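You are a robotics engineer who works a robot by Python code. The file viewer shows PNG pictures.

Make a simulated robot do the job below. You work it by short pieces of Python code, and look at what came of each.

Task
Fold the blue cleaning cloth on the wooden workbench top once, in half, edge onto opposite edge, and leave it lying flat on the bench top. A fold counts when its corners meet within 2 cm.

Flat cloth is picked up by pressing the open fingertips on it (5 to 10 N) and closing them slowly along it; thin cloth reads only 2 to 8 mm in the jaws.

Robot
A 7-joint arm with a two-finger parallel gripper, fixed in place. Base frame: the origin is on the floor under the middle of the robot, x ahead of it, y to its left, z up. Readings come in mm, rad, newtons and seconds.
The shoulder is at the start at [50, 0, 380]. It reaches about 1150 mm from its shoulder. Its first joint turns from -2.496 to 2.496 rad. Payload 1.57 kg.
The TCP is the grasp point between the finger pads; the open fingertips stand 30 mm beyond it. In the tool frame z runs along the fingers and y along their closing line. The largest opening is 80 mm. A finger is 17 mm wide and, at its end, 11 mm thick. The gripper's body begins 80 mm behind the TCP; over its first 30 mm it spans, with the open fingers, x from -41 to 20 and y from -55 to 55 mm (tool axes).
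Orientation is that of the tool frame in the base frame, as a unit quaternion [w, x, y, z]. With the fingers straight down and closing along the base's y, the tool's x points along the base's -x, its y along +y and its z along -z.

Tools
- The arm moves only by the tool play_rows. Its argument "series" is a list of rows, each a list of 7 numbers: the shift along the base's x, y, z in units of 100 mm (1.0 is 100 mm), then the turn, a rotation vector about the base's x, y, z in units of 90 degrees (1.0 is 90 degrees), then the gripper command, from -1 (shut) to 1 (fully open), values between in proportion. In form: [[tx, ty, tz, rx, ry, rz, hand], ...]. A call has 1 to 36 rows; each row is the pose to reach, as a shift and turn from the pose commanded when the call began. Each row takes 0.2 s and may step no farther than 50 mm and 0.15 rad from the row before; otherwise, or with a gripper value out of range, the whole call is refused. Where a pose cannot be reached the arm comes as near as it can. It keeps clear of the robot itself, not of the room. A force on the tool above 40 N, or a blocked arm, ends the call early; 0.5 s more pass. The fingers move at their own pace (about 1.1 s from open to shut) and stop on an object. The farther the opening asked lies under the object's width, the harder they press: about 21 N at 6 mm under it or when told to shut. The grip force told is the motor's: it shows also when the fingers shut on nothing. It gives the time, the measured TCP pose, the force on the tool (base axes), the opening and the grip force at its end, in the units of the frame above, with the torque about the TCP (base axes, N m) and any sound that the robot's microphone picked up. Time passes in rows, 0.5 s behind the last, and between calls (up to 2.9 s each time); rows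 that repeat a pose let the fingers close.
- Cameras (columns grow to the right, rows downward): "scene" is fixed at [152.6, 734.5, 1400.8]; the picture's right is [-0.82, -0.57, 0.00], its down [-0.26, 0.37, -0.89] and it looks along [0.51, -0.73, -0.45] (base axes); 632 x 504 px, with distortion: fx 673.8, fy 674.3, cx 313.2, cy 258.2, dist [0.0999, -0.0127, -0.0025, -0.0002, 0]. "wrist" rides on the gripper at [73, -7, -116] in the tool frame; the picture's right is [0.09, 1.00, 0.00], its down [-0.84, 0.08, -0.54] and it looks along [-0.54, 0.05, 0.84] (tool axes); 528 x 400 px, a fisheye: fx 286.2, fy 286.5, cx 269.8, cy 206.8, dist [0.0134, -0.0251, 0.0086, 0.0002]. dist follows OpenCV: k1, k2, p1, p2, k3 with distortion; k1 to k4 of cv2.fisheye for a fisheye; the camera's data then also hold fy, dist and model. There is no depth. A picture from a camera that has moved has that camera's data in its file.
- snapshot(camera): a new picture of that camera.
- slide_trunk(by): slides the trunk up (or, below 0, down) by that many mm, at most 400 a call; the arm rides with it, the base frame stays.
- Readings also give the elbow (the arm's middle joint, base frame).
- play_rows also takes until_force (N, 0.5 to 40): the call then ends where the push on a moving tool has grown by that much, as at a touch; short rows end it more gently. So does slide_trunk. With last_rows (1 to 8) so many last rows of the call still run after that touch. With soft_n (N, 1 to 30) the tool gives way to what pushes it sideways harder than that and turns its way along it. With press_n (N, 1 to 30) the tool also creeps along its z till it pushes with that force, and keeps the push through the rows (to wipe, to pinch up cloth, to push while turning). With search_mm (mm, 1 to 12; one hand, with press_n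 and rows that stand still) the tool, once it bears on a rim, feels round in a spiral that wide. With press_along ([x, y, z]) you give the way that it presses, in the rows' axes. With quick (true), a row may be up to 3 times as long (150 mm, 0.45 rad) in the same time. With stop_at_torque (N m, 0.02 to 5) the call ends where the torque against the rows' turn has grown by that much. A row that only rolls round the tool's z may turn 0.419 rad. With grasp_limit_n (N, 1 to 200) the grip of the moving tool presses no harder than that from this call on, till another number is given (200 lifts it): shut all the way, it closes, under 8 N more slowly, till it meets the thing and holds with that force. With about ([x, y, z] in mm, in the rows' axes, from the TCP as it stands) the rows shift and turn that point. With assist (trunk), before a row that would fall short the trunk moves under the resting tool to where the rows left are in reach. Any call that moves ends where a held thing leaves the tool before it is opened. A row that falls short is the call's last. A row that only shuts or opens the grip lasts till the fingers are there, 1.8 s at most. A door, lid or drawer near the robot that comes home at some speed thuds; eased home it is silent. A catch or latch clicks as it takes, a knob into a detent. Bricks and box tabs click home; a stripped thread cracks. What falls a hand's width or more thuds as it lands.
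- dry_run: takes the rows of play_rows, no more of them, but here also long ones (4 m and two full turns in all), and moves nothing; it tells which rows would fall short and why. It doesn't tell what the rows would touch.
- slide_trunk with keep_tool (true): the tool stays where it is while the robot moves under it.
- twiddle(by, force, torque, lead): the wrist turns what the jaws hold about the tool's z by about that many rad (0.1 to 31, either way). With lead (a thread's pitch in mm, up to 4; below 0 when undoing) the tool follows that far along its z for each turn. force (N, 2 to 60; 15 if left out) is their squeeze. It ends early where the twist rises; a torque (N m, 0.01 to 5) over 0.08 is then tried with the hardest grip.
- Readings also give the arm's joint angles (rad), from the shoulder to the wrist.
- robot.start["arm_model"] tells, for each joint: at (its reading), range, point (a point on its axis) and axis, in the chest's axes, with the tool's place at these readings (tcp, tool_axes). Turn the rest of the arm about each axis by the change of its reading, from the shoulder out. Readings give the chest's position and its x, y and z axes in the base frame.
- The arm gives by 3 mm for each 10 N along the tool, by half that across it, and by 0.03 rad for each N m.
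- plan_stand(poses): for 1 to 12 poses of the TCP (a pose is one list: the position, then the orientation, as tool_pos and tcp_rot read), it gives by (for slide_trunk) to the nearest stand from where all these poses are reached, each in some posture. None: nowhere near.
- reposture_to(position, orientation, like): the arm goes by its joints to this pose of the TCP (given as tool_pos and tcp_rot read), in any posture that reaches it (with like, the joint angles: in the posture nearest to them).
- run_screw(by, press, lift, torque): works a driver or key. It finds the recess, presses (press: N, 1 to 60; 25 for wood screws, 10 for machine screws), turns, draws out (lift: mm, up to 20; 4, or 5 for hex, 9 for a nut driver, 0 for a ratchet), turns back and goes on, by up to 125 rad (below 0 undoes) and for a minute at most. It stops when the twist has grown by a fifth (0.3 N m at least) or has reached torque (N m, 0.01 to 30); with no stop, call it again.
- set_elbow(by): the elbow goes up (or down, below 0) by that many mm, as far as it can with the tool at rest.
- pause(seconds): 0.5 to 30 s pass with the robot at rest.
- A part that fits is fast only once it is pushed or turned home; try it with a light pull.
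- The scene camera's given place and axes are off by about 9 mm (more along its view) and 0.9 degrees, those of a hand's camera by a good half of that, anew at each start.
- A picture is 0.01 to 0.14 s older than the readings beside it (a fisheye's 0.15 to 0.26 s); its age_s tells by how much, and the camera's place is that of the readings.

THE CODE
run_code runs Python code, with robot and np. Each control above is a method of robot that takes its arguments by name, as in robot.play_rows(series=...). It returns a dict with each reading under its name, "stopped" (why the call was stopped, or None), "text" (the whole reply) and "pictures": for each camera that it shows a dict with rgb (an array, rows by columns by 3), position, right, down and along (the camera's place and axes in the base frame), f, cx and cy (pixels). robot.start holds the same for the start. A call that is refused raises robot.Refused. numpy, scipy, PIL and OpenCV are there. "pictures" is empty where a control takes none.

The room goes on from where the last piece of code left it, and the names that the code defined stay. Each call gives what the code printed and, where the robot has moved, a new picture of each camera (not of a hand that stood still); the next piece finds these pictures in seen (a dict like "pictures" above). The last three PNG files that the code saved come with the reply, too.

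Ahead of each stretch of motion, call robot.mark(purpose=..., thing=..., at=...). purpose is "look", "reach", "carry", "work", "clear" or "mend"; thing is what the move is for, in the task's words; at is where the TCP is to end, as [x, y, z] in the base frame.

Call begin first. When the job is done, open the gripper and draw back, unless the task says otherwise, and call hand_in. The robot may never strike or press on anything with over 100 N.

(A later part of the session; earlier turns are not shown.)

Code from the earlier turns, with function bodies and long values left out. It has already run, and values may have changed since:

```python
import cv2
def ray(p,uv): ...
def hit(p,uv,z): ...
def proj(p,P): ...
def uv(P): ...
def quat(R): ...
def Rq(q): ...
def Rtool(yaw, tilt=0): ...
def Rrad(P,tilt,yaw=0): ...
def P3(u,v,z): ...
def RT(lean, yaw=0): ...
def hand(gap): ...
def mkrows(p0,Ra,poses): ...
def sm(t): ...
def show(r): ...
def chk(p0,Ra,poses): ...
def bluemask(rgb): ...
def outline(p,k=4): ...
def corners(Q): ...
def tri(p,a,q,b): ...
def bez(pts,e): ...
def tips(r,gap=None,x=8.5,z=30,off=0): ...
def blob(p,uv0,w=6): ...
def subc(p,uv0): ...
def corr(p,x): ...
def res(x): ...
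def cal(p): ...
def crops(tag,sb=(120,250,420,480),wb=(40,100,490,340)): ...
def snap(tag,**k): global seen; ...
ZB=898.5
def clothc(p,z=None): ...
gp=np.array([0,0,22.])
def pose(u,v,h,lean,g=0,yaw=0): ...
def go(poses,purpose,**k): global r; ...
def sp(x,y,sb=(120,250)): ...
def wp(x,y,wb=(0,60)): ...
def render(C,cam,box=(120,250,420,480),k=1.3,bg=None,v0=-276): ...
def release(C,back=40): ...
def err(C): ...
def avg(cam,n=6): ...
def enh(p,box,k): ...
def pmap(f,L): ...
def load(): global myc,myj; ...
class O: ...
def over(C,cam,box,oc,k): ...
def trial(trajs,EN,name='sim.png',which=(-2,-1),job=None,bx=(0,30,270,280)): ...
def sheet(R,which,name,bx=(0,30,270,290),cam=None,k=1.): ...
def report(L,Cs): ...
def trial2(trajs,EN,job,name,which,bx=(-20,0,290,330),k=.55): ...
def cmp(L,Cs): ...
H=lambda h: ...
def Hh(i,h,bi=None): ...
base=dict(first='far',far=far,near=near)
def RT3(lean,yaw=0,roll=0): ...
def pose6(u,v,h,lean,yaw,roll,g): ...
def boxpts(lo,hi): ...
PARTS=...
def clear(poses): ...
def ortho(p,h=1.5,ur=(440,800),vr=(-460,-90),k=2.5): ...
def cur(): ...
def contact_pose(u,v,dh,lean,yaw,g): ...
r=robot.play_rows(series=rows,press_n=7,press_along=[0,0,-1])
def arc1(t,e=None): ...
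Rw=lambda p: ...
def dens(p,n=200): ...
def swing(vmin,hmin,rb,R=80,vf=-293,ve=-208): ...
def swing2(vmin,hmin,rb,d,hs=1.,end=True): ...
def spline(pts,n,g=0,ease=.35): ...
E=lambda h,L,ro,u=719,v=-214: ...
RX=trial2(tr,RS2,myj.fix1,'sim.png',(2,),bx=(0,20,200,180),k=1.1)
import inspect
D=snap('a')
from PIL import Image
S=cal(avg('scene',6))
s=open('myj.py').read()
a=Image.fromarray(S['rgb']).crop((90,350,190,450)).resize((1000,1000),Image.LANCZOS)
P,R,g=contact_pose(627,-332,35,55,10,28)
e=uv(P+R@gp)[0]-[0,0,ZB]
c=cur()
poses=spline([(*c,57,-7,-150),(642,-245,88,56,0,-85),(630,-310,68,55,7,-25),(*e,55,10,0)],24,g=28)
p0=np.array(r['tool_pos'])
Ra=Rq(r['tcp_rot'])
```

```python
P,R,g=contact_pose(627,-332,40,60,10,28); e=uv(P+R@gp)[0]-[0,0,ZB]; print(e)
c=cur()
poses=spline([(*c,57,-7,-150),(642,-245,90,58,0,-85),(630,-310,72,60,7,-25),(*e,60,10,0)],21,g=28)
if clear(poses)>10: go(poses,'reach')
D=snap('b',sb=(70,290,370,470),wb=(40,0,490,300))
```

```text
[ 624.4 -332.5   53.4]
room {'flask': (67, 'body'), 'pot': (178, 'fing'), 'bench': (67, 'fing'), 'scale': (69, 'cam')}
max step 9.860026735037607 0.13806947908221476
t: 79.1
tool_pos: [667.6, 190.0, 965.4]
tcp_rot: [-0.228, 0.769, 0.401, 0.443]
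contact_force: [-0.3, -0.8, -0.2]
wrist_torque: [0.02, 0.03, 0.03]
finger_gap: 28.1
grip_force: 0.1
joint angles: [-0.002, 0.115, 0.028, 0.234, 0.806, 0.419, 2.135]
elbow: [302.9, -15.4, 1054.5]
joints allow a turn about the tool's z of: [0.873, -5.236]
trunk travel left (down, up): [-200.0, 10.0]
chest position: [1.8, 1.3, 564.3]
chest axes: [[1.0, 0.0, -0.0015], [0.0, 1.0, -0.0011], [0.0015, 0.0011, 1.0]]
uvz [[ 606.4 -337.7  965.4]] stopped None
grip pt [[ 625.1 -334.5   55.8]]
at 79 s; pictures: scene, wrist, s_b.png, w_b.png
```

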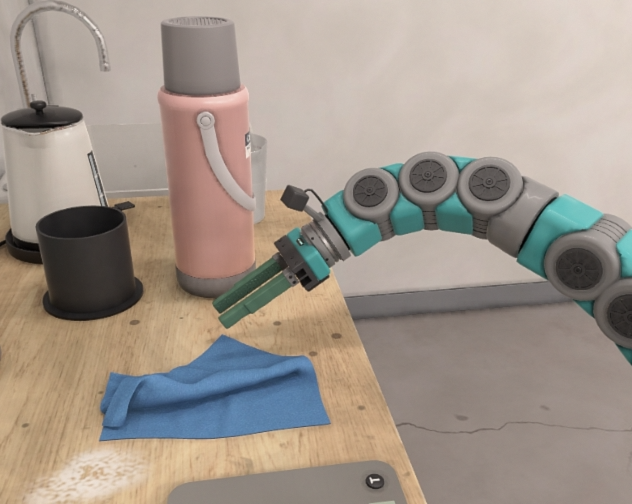

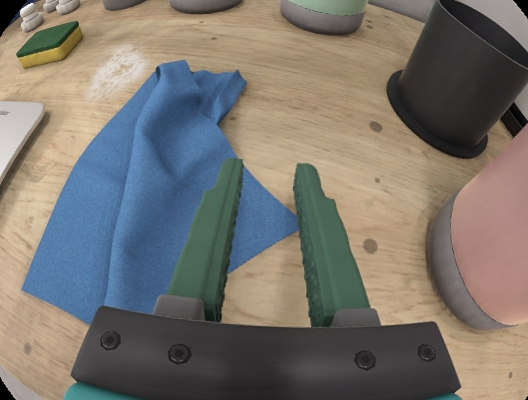

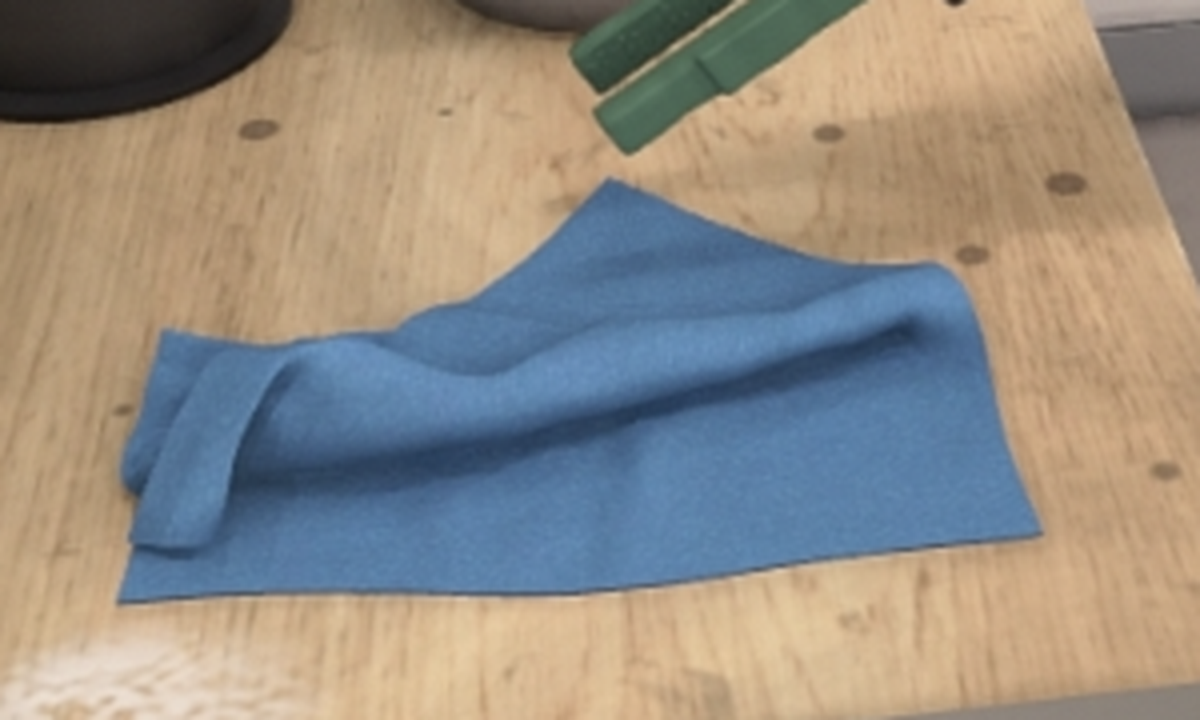

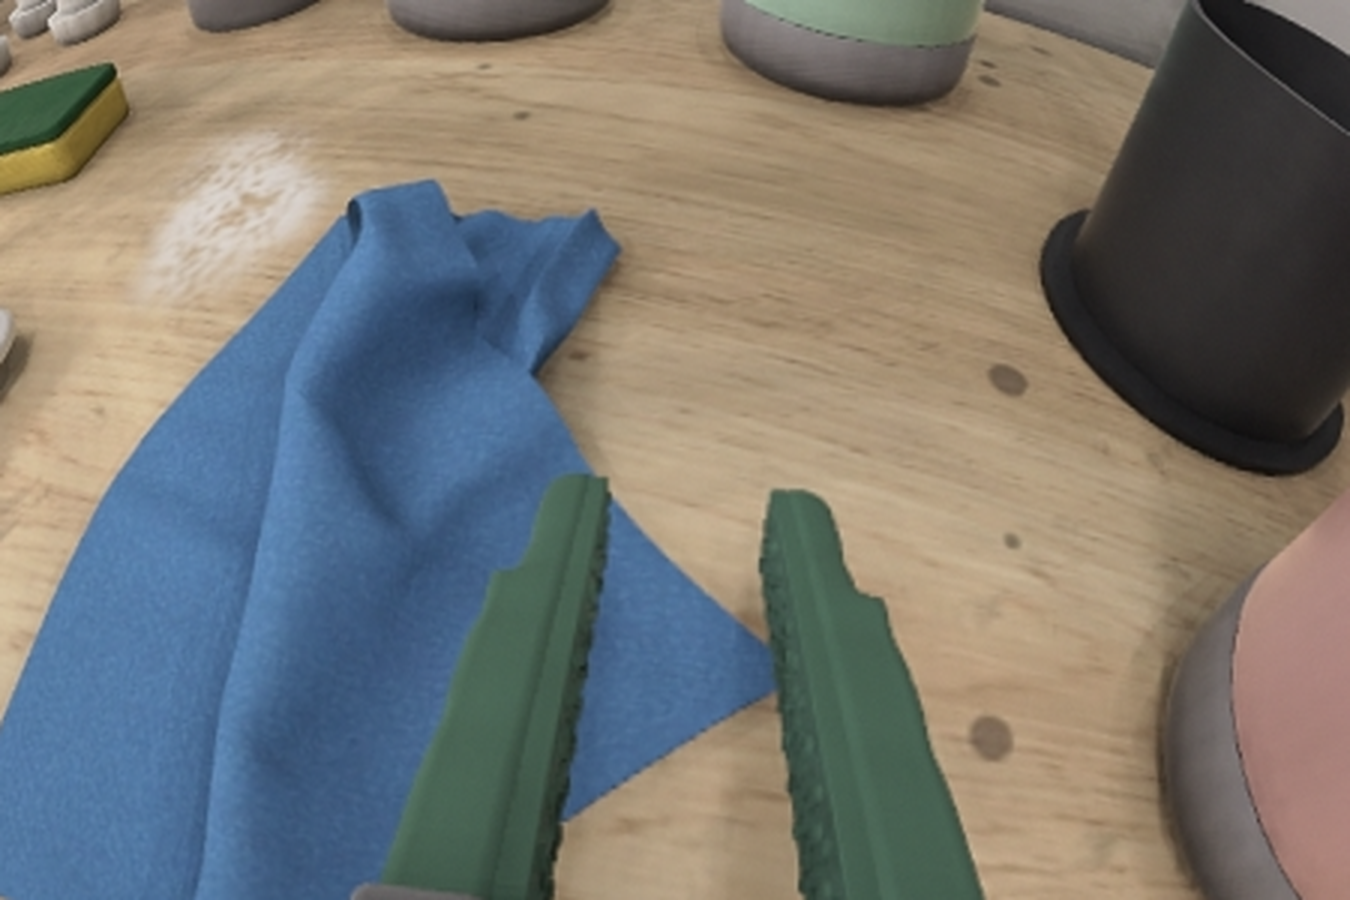

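```python
S=cal(avg('scene',8)); W=cal(avg('wrist',8))
a=ortho(S,ur=(480,820),vr=(-400,-130),k=2.5); b=ortho(W,ur=(480,820),vr=(-400,-130),k=2.5)
Image.fromarray(np.hstack([a,b])).save('o.png')
z=Image.fromarray(W['rgb']).crop((130,45,260,160)).resize((1300,1150),Image.LANCZOS)
zz=np.array(z).astype(float); zz=np.clip((zz-20)*1.6,0,255).astype(np.uint8); Image.fromarray(zz).save('z.png')
S_b,W_b=S,W
```

```text
at 79 s; pictures: o.png, z.png
```

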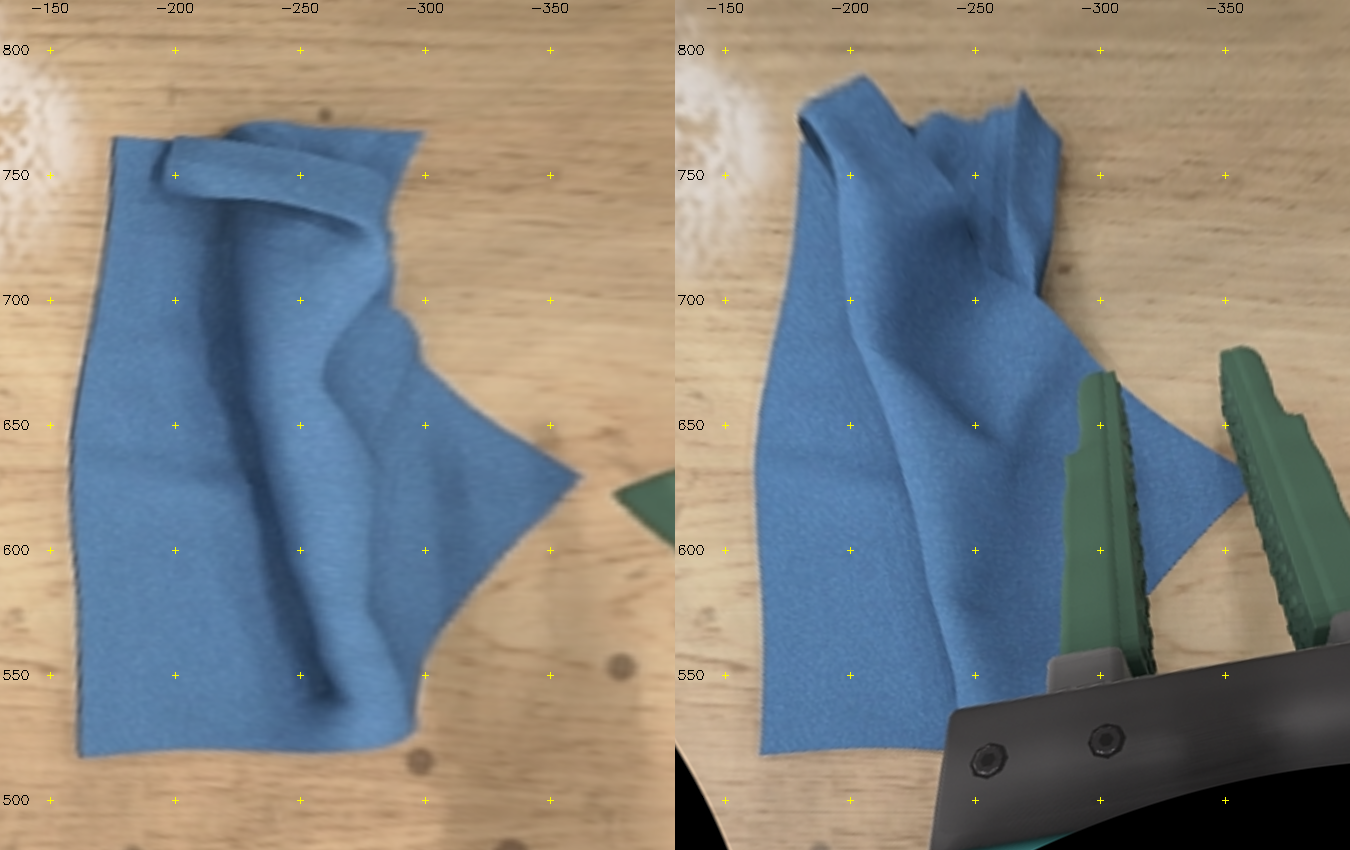

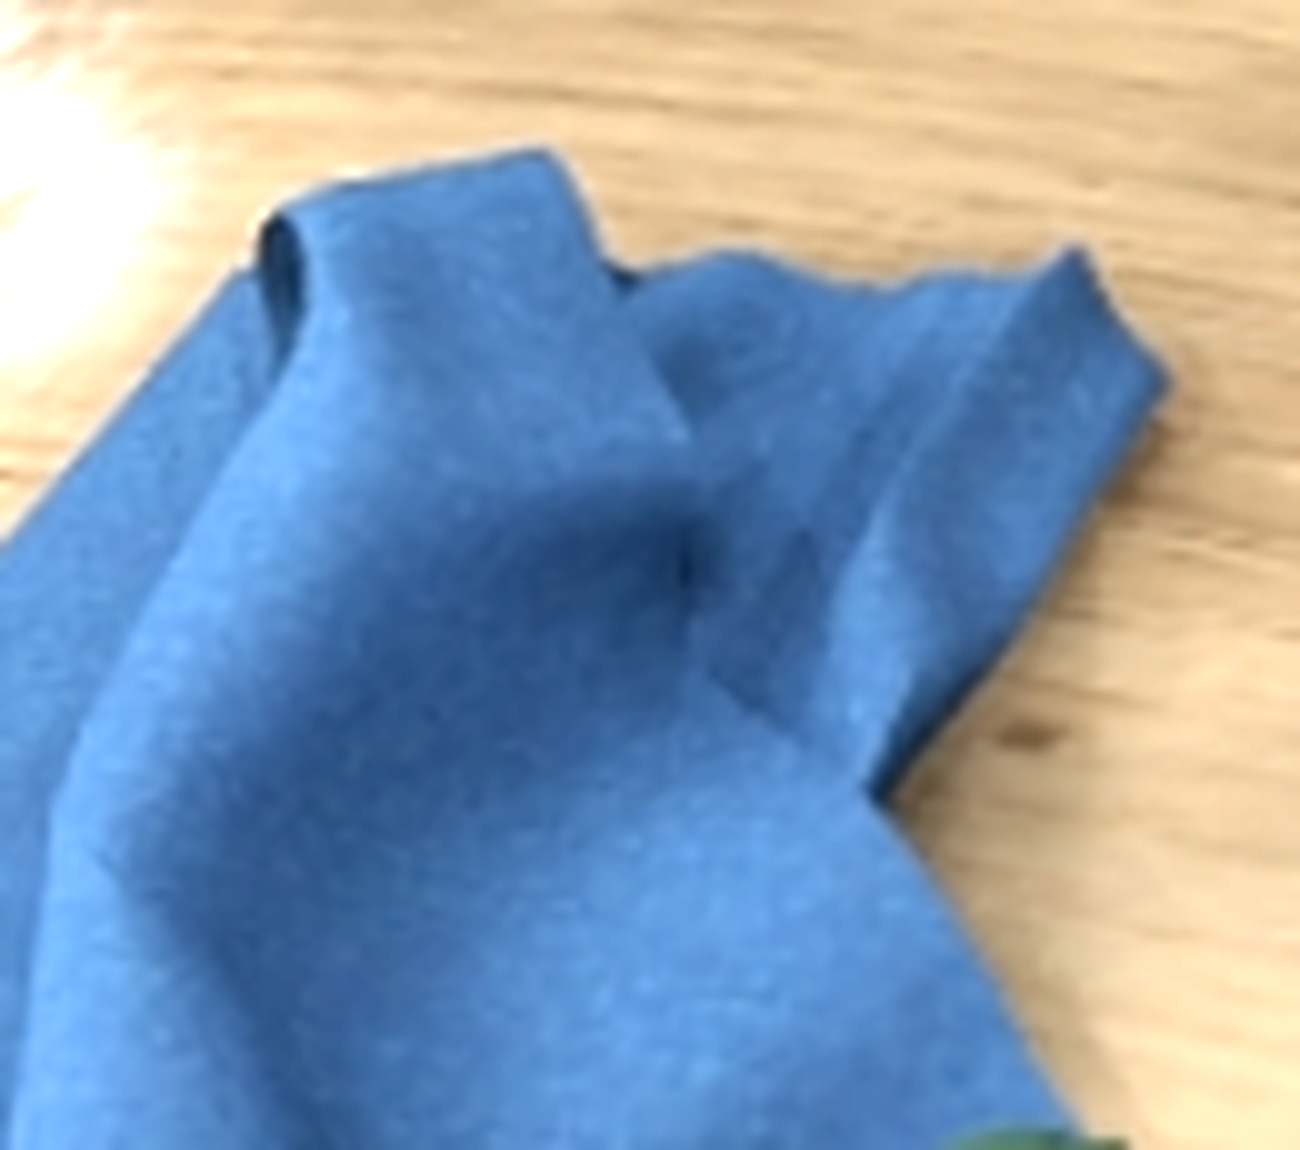

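```python
import time
load()
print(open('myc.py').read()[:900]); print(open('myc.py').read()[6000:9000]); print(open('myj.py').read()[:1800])
rows=[]
for i in range(4):
    st=RX[i*6+3][4]; o=O(); o.x=st['x']; o.N=st['N']; print({k:st[k] for k in ('N','h','ky','kf','sy','muc','kb','cs','lin') if k in st})
    rows.append(np.hstack([render(o,S,(80,310,350,460),k=2),render(o,W,(10,40,330,340),k=1)]))
rows.append(np.hstack([cv2.resize(S['rgb'][310:460,80:350],None,fx=2,fy=2),W['rgb'][40:340,10:330]]))
Image.fromarray(np.vstack(rows)).save('m.png')
```

```text

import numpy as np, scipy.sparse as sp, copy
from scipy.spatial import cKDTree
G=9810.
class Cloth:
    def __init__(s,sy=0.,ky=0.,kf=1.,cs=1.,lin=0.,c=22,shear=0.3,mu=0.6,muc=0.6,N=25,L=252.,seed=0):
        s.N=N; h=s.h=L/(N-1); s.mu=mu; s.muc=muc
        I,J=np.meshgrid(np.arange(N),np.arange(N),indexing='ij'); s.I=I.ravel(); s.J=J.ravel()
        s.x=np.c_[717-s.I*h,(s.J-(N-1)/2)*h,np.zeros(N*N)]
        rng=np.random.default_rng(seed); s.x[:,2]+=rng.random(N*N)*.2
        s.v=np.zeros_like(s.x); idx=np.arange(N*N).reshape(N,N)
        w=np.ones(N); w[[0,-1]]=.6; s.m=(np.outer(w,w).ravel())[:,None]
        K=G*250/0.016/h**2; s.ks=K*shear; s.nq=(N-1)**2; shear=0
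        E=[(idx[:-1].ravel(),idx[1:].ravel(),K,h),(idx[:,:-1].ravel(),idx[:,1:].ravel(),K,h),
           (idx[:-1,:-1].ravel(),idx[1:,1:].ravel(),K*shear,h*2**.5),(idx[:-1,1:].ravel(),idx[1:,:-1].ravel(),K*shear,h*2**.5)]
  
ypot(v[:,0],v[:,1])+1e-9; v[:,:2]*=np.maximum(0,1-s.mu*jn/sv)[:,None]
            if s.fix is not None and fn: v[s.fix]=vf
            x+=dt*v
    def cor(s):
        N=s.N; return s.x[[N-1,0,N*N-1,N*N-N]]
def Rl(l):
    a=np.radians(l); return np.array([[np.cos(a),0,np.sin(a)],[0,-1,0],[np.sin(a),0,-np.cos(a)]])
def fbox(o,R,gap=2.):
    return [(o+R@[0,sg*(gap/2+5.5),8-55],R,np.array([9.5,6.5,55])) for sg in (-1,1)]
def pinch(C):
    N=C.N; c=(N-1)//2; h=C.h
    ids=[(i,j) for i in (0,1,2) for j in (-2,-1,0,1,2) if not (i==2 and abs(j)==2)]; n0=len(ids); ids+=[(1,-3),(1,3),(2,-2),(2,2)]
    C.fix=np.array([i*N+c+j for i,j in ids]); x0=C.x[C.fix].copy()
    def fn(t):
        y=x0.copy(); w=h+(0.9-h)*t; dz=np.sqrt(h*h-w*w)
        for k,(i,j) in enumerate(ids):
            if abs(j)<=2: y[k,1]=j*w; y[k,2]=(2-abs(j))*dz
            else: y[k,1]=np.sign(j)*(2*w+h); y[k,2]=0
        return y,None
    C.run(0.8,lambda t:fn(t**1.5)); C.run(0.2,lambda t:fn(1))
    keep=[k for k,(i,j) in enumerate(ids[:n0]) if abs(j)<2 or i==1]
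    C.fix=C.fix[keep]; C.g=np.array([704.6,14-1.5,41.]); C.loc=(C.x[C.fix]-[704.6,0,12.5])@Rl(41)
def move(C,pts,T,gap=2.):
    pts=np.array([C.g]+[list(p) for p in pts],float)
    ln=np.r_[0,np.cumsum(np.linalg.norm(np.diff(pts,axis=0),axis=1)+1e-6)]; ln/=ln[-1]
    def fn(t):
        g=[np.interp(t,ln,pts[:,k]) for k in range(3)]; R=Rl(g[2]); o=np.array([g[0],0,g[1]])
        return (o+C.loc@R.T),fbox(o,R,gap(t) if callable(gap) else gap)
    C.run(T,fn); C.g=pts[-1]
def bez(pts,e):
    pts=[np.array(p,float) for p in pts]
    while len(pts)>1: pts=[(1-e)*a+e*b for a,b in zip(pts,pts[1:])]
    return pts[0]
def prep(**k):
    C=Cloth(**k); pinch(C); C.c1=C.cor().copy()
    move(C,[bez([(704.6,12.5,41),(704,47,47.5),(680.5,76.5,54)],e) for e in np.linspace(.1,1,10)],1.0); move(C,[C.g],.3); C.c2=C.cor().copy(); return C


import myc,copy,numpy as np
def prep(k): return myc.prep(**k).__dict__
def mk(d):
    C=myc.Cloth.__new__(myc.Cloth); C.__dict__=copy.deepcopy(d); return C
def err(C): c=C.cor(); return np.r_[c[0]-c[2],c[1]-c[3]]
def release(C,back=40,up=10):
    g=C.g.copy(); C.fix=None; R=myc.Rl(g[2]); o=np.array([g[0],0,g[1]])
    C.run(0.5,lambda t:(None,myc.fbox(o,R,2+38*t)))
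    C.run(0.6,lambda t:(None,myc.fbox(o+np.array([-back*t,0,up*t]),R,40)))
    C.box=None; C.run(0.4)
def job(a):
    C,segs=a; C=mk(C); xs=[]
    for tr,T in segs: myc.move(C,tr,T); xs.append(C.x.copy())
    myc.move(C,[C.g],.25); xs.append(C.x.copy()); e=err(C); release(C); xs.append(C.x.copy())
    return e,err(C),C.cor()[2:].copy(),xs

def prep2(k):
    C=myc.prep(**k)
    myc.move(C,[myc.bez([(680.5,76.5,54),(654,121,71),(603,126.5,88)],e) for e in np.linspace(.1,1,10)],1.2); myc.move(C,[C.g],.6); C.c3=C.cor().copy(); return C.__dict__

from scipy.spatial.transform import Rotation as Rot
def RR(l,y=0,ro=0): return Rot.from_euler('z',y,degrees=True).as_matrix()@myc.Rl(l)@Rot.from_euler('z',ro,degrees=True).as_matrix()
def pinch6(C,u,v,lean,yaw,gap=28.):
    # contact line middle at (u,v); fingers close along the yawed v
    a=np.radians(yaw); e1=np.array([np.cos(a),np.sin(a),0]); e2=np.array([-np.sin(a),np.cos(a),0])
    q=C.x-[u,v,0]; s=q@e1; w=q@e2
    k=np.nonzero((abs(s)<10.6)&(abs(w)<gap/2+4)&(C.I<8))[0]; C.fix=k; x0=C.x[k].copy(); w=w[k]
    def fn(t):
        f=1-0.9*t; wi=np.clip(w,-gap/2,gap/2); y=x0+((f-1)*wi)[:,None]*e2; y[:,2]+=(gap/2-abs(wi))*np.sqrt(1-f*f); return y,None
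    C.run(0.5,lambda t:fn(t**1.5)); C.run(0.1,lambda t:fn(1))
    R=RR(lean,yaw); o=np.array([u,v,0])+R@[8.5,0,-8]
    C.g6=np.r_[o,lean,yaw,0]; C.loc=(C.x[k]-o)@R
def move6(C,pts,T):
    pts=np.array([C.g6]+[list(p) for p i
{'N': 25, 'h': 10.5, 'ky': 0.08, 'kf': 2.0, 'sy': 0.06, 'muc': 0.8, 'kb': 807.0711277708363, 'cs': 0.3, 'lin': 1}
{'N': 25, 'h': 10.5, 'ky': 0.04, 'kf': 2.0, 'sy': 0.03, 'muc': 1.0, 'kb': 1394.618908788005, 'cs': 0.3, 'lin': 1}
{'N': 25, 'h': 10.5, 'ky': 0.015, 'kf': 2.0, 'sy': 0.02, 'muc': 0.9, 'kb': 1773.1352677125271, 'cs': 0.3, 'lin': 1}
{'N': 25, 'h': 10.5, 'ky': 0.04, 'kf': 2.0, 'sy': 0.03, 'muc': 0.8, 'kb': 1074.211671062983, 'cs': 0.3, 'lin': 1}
at 79 s; pictures: m.png
```

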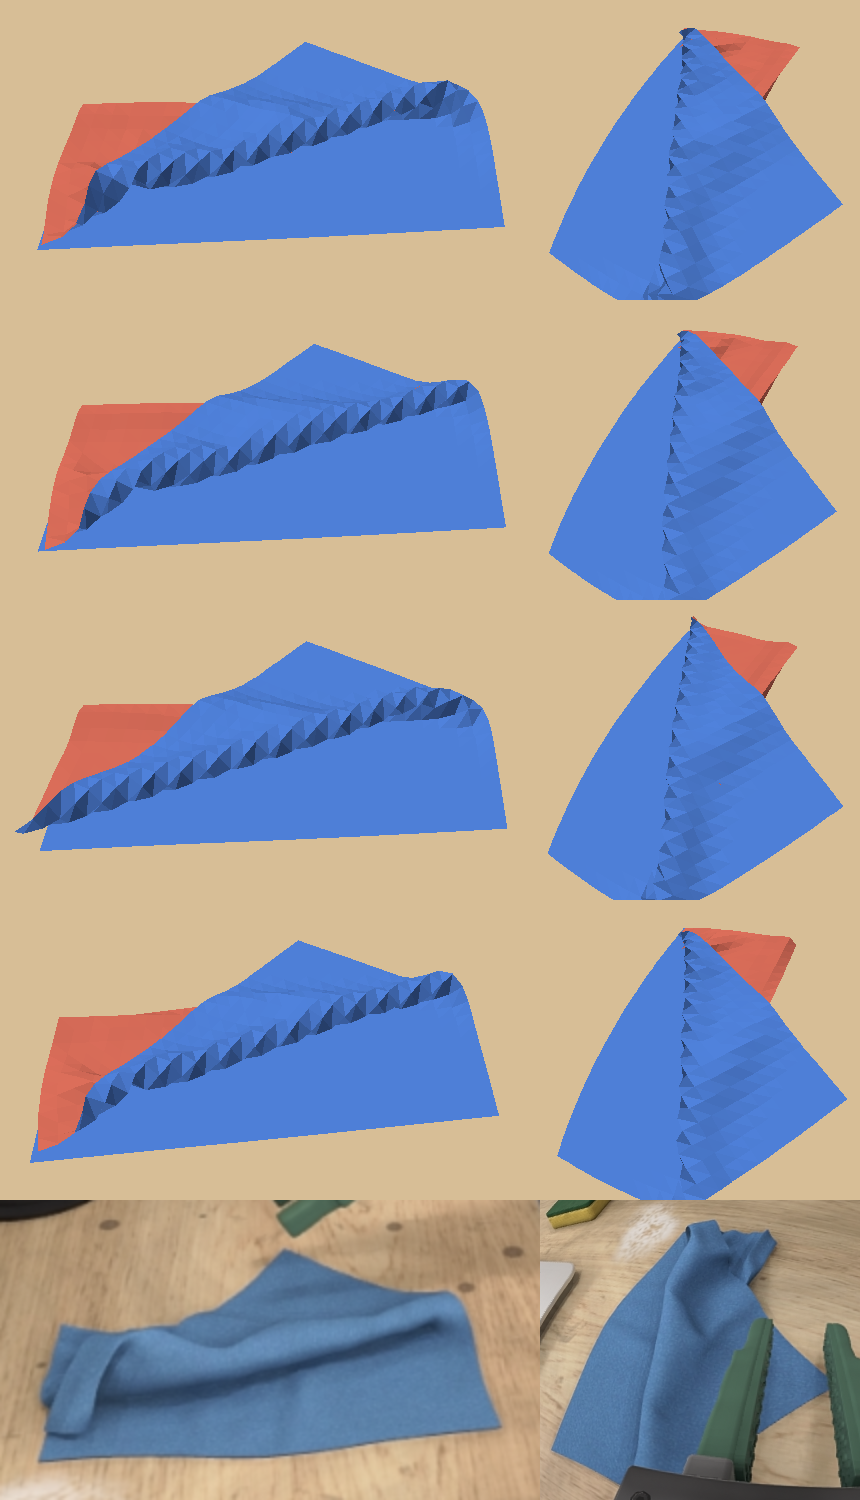

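```python
wz=lambda x,y:(130+(x+.5)/10-.5,45+(y+.5)/10-.5)
pts={'a':(240,270),'b':(280,370),'c':(260,250),'d':(280,215),'e':(335,185),'f':(550,150),'g':(620,280),'h':(690,450),'i':(690,670),'j':(880,800),'k':(740,255),'l':(1075,250),'m':(1170,380)}
box=(90,350,190,450); k=11
im=np.array(Image.fromarray(S['rgb']).crop(box).resize((100*k,100*k),Image.LANCZOS)).astype(float); im=np.clip((im-20)*1.5,0,255).astype(np.uint8)
cols=[(255,0,0),(0,160,0),(255,255,0),(255,0,255),(0,255,255),(255,128,0),(255,255,255)]
for n,(nm,p) in enumerate(pts.items()):
    L=[]
    for h in (0,10,20,30,40,50):
        P=hit(W,[wz(*p)],ZB+h); q=(proj(S,np.array(P).reshape(1,3))[0]-box[:2]+.5)*k; L.append(q)
        cv2.circle(im,tuple(int(x) for x in q),3,cols[n%7],-1)
    cv2.polylines(im,[np.array(L,np.int32)],False,cols[n%7],1); cv2.putText(im,nm,tuple(int(x) for x in L[0]),0,.8,cols[n%7],2)
    print(nm,[tuple(uv(hit(W,[wz(*p)],ZB+h))[0][:2].round()) for h in (0,10,20,30,40)])
Image.fromarray(im).save('z.png')
```

```text
a [(np.float64(765.0), np.float64(-179.0)), (np.float64(753.0), np.float64(-188.0)), (np.float64(741.0), np.float64(-197.0)), (np.float64(729.0), np.float64(-206.0)), (np.float64(716.0), np.float64(-215.0))]
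b [(np.float64(749.0), np.float64(-193.0)), (np.float64(738.0), np.float64(-201.0)), (np.float64(726.0), np.float64(-209.0)), (np.float64(715.0), np.float64(-217.0)), (np.float64(704.0), np.float64(-225.0))]
c [(np.float64(769.0), np.float64(-180.0)), (np.float64(756.0), np.float64(-189.0)), (np.float64(744.0), np.float64(-197.0)), (np.float64(732.0), np.float64(-206.0)), (np.float64(719.0), np.float64(-215.0))]
d [(np.float64(775.0), np.float64(-179.0)), (np.float64(763.0), np.float64(-188.0)), (np.float64(750.0), np.float64(-197.0)), (np.float64(737.0), np.float64(-205.0)), (np.float64(725.0), np.float64(-214.0))]
e [(np.float64(782.0), np.float64(-183.0)), (np.float64(769.0), np.float64(-191.0)), (np.float64(756.0), np.float64(-200.0)), (np.float64(743.0), np.float64(-209.0)), (np.float64(729.0), np.float64(-217.0))]
f [(np.float64(792.0), np.float64(-205.0)), (np.float64(778.0), np.float64(-212.0)), (np.float64(765.0), np.float64(-220.0)), (np.float64(751.0), np.float64(-227.0)), (np.float64(737.0), np.float64(-235.0))]
g [(np.float64(770.0), np.float64(-223.0)), (np.float64(757.0), np.float64(-230.0)), (np.float64(745.0), np.float64(-236.0)), (np.float64(732.0), np.float64(-242.0)), (np.float64(720.0), np.float64(-249.0))]
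h [(np.float64(744.0), np.float64(-241.0)), (np.float64(733.0), np.float64(-247.0)), (np.float64(722.0), np.float64(-252.0)), (np.float64(711.0), np.float64(-257.0)), (np.float64(700.0), np.float64(-263.0))]
i [(np.float64(715.0), np.float64(-253.0)), (np.float64(705.0), np.float64(-258.0)), (np.float64(696.0), np.float64(-262.0)), (np.float64(687.0), np.float64(-267.0)), (np.float64(677.0), np.float64(-272.0))]
j [(np.float64(703.0), np.float64(-275.0)), (np.float64(694.0), np.float64(-278.0)), (np.float64(686.0), np.float64(-282.0)), (np.float64(677.0), np.float64(-286.0)), (np.float64(668.0), np.float64(-289.0))]
k [(np.float64(776.0), np.float64(-234.0)), (np.float64(764.0), np.float64(-240.0)), (np.float64(751.0), np.float64(-246.0)), (np.float64(738.0), np.float64(-252.0)), (np.float64(725.0), np.float64(-257.0))]
l [(np.float64(785.0), np.float64(-268.0)), (np.float64(772.0), np.float64(-272.0)), (np.float64(759.0), np.float64(-276.0)), (np.float64(746.0), np.float64(-280.0)), (np.float64(732.0), np.float64(-284.0))]
m [(np.float64(766.0), np.float64(-284.0)), (np.float64(754.0), np.float64(-287.0)), (np.float64(742.0), np.float64(-290.0)), (np.float64(730.0), np.float64(-293.0)), (np.float64(717.0), np.float64(-296.0))]
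at 79 s; pictures: z.png
```

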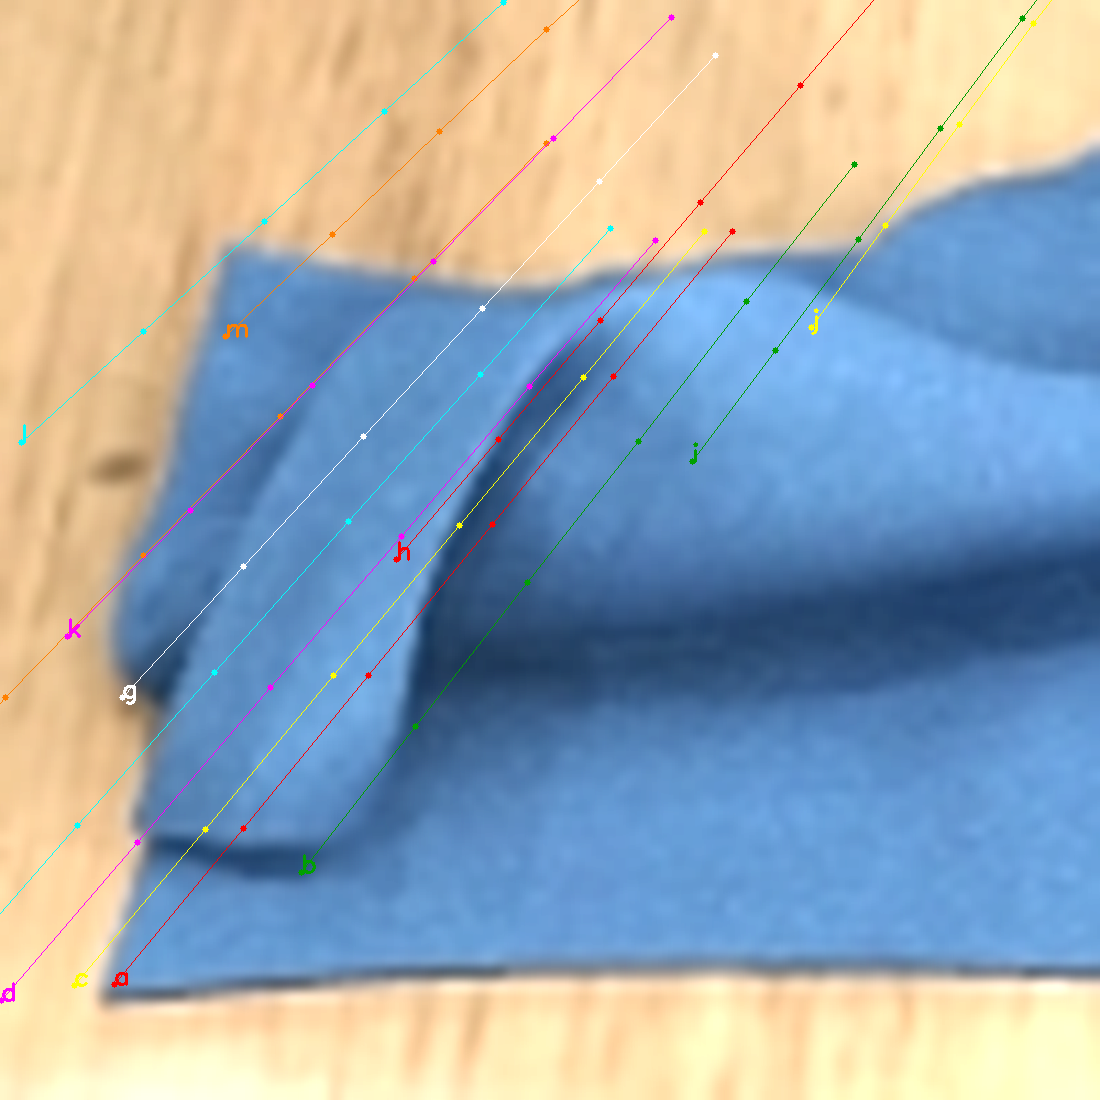

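```python
W2=cal(avg('wrist',24)); S2=cal(avg('scene',24))
Image.fromarray(enh(W2,(15,50,315,330),4)).save('e1.png')
Image.fromarray(enh(S2,(90,325,340,450),5)).save('e2.png')
```

```text
at 79 s; pictures: e1.png, e2.png
```

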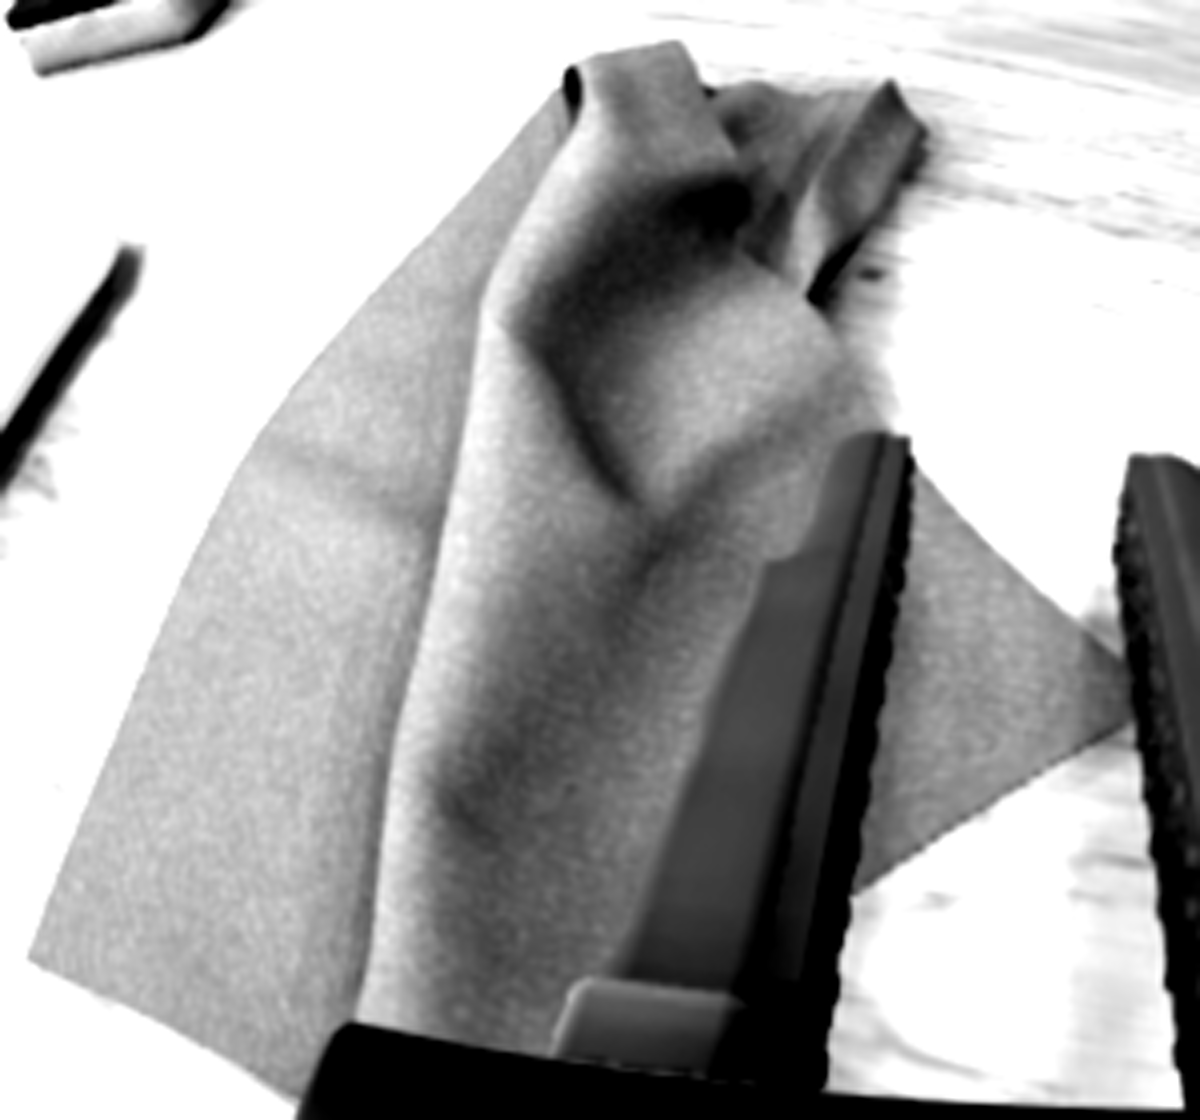

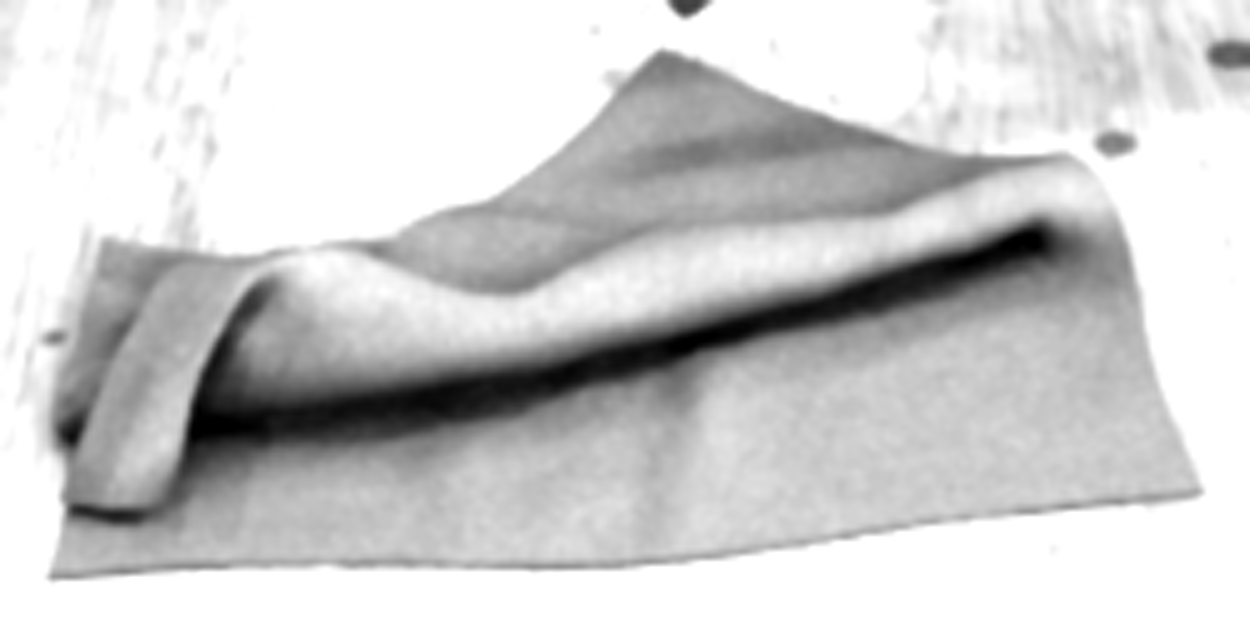

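```python
def reach(poses):
    p0=np.array(r['tool_pos']); Ra=Rq(r['tcp_rot']); return robot.dry_run(series=mkrows(p0,Ra,poses))['text']
c=cur()
for L in (80,88,95):
  for y1 in (10,25,35):
    for ro in (-170,):
        ps=spline([(*c,60,10,0),(600,-250,100,75,y1/2+5,-80),(532,-180,22,L,y1,ro)],20)
        print(L,y1,ro,end=' '); clear(ps[-1:]); print('   ',reach(ps)[:200])
print({k:(v.min(0),v.max(0)) for k,v in PARTS.items()})
```

```text
80 10 -170 room {'flask': (260, 'body'), 'pot': (359, 'fing'), 'bench': (11, 'body'), 'scale': (53, 'body')}
    every row is in reach
80 25 -170 room {'flask': (232, 'body'), 'pot': (334, 'body'), 'bench': (11, 'body'), 'scale': (83, 'body')}
    every row is in reach
80 35 -170 room {'flask': (214, 'body'), 'pot': (314, 'body'), 'bench': (8, 'body'), 'scale': (102, 'fing')}
    every row is in reach
88 10 -170 room {'flask': (263, 'body'), 'pot': (360, 'fing'), 'bench': (4, 'body'), 'scale': (53, 'body')}
    every row is in reach
88 25 -170 room {'flask': (233, 'body'), 'pot': (337, 'body'), 'bench': (-4, 'body'), 'scale': (83, 'body')}
    every row is in reach
88 35 -170 room {'flask': (214, 'body'), 'pot': (316, 'body'), 'bench': (-4, 'body'), 'scale': (102, 'fing')}
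    every row is in reach
95 10 -170 room {'flask': (264, 'body'), 'pot': (360, 'fing'), 'bench': (0, 'body'), 'scale': (53, 'body')}
    every row is in reach
95 25 -170 room {'flask': (233, 'body'), 'pot': (339, 'body'), 'bench': (-16, 'body'), 'scale': (82, 'body')}
    every row is in reach
95 35 -170 room {'flask': (214, 'body'), 'pot': (318, 'body'), 'bench': (-17, 'body'), 'scale': (102, 'fing')}
    every row is in reach
{'body': (array([ -41.,  -55., -135.]), array([ 30.,  55., -80.])), 'cam': (array([  57.3,  -25. , -153.6]), array([ 101.4,    8.7, -112. ])), 'wrist': (array([ -55.,  -55., -260.]), array([  55.,   55., -140.]))}
at 79 s; pictures: scene, wrist
```

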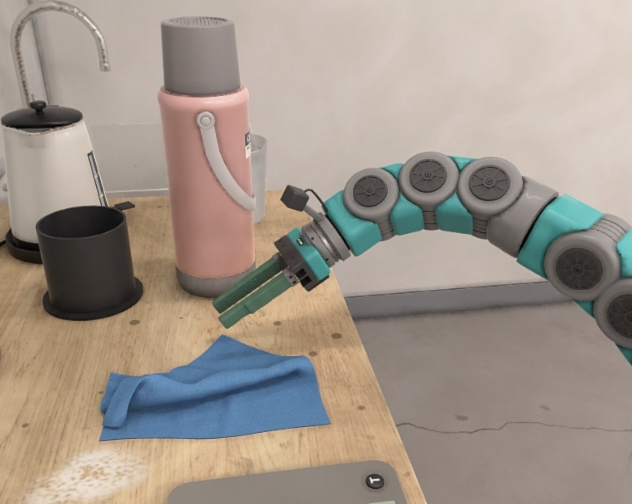

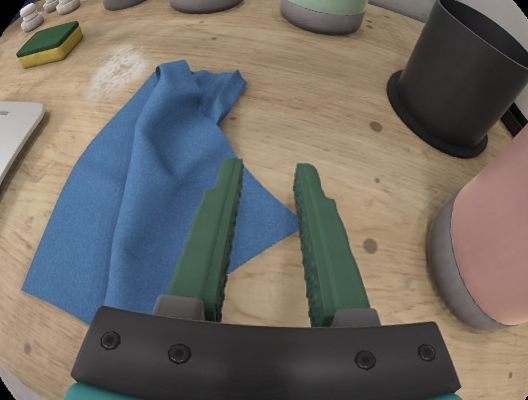

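```python
load()
EN=[RX[i*6+3][4] for i in (0,1,3)]
b2={'first':'far','far':base['far'],'near':dict(L0=60,L=79,ro=-170,du=16,dv=20,he=21,y0=10,y1=28,ins=22,out=(-40,-15,0))}
T={'in':dict(a=(20,-40,110),b=(50,0,110)),
   'low':dict(a=(10,-40,85),b=(50,0,85)),
   'lowL':dict(a=(10,-50,85),b=(60,-40,70)),
   'mid':dict(a=(-10,-30,105),b=(30,-10,105)),
   'midL':dict(a=(0,-40,100),b=(45,-50,80))}
R2=trial2({k:{**b2,'p2':p} for k,p in T.items()},EN,myj.secondT,'m.png',[0,2],k=.62)
for st in EN: print(myj.mk(st).cor().round().ravel())
```

```text
0 in       [  -3.4    2.6    5.5  118.4 -196.4    0. ] [-0.4 10.2  2.3  1.2  9.3  3.8] [767.3  90.4 515.7 113.3] 11.0
0 low      [  -3.4    2.6    5.5  118.4 -196.4    0. ] [-0.3 10.6  1.9  1.  10.3  3. ] [767.1  90.6 515.7 113.5] 11.0
0 lowL     [  -3.4    2.6    5.5  118.4 -196.4    0. ] [-1.1 13.   0.8  0.3 10.4  1.9] [767.3  90.3 515.9 113.6] 10.0
0 mid      [  -3.4    2.6    5.5  118.4 -196.4    0. ] [-0.4  9.5  2.7  1.2  9.2  3.9] [767.3  90.3 515.9 113.8] 11.0
0 midL     [  -3.4    2.6    5.5  118.4 -196.4    0. ] [-1.1 13.5  0.6  0.3 11.5  1.7] [767.3  90.3 515.9 113.7] 10.0
1 in       [  -4.6    3.4    3.8  112.6 -194.5    0. ] [ 1.   8.9  2.6  1.9 10.6  1.2] [766.7  91.6 515.2 113.6] 10.0
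1 low      [  -4.6    3.4    3.8  112.6 -194.5    0. ] [ 0.7  9.5  2.3  1.4 10.2  1.6] [766.7  91.6 515.2 113.6] 10.0
1 lowL     [  -4.6    3.4    3.8  112.6 -194.5    0. ] [ 0.7 10.7  1.6  1.4 11.8  0.8] [766.7  91.6 515.4 114. ] 10.0
1 mid      [  -4.6    3.4    3.8  112.6 -194.5    0. ] [0.1 9.1 2.6 1.2 9.8 1.4] [766.8  91.5 515.4 114. ] 11.0
1 midL     [  -4.6    3.4    3.8  112.6 -194.5    0. ] [ 0.9 10.9  1.5  1.8 13.2  0.8] [766.7  91.6 515.5 114.3] 10.0
2 in       [  -3.8   -4.3    3.4  106.1 -197.6    0. ] [2.1 0.1 3.  3.2 5.5 1.7] [769.4 100.2 517.3 104.1] 10.0
2 low      [  -3.8   -4.3    3.4  106.1 -197.6    0. ] [2.1 0.8 3.  3.2 6.2 2.1] [769.5 100.2 517.3 104.1] 10.0
2 lowL     [  -3.8   -4.3    3.4  106.1 -197.6    0. ] [1.5 3.2 2.9 2.6 7.5 2. ] [769.7 100.  517.6 104.6] 10.0
2 mid      [  -3.8   -4.3    3.4  106.1 -197.6    0. ] [ 0.9 -0.7  2.9  2.4  3.4  2. ] [769.8  99.9 517.5 104.7] 9.0
2 midL     [  -3.8   -4.3    3.4  106.1 -197.6    0. ] [1.4 3.1 2.9 2.4 8.1 1.8] [769.5 100.1 517.6 105. ] 10.0
136.31794357299805
[767.  90.   0. 764.  93.   5. 516. 113.   0. 616. -93.   0.]
[767.  91.   0. 763.  95.   4. 515. 114.  -0. 610. -90.   0.]
[770. 100.   0. 766.  96.   3. 517. 104.   0. 620. -96.   0.]
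at 79 s; pictures: m.png
```

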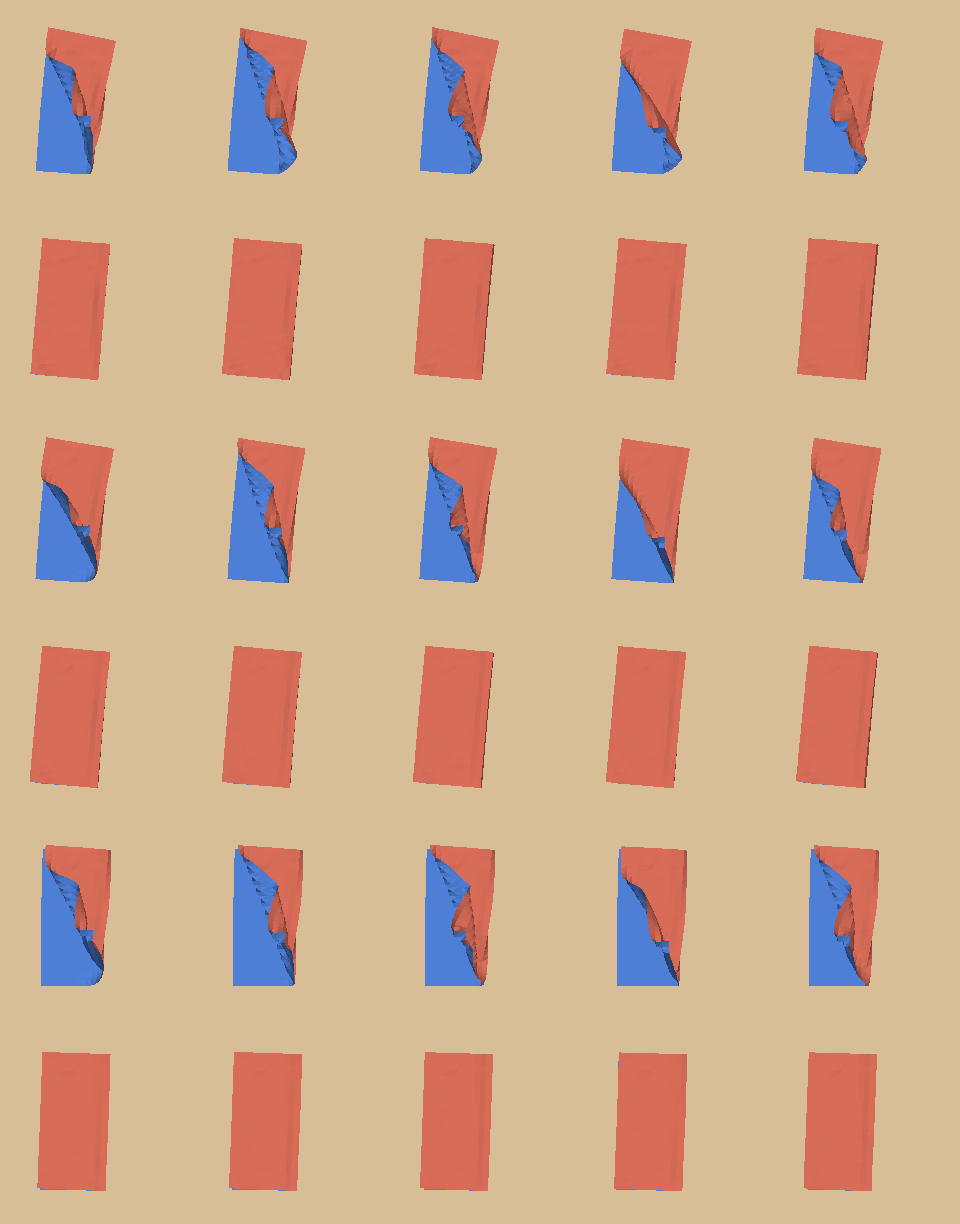

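```python
q=robot.snapshot(camera='wrist'); print({k:q[k] for k in q if k not in('pictures','text')})
if 'tool_pos' in q: r={**r,**{k:q[k] for k in ('tool_pos','tcp_rot')}}
print(uv(tips(r,x=-8.5)))
t0=uv(tips(r,x=-8.5)).mean(0)
poses=[contact_pose(t0[0]+(624.7-t0[0])*sm(min(1,t*1.5)),t0[1]+(-339.0-t0[1])*sm(min(1,t*1.5)),(t0[2]-ZB-2)*(1-t)-3*t,60,10,28) for t in np.linspace(0,1,10)[1:]]
if clear(poses)>10: go(poses,'reach',until_force=3)
print(uv(tips(r,x=-8.5)))
D=snap('c',sb=(150,290,300,390),wb=(170,100,370,240))
```

```text
{'stopped': None, 'taken': ''}
[[ 625.3 -320.2  942.9]
 [ 630.2 -347.9  943. ]]
room {'flask': (64, 'body'), 'pot': (176, 'fing'), 'bench': (24, 'fing'), 'scale': (206, 'body')}
max step 5.237663186012763 0.006449616616786857
t: 81.6
tool_pos: [666.9, 184.6, 923.3]
tcp_rot: [-0.231, 0.767, 0.401, 0.445]
contact_force: [1.2, 0.4, 1.7]
wrist_torque: [0.05, -0.02, -0.03]
finger_gap: 28.2
grip_force: 0.5
joint angles: [-0.03, 0.105, 0.058, 0.281, 0.806, 0.382, 2.007]
elbow: [300.8, -25.3, 1044.8]
joints allow a turn about the tool's z of: [1.047, -5.236]
trunk travel left (down, up): [-200.0, 10.0]
chest position: [1.7, 1.3, 564.2]
chest axes: [[1.0, 0.0, -0.0015], [0.0, 1.0, -0.001], [0.0015, 0.001, 1.0]]
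stopped in row 9: the force on the tool changed by as much as was asked; the commanded pose now lies on the row's line, as far along as the tool got
uvz [[ 602.1 -341.   923.3]] stopped stopped in row 9: the force on the tool changed by as much as was asked; the commanded pose now lies on the row's line, as far along as the tool got
grip pt [[ 620.9 -337.7   13.9]]
[[ 621.1 -323.4  901. ]
 [ 626.  -351.1  901. ]]
at 82 s; pictures: scene, wrist, s_c.png, w_c.png
```

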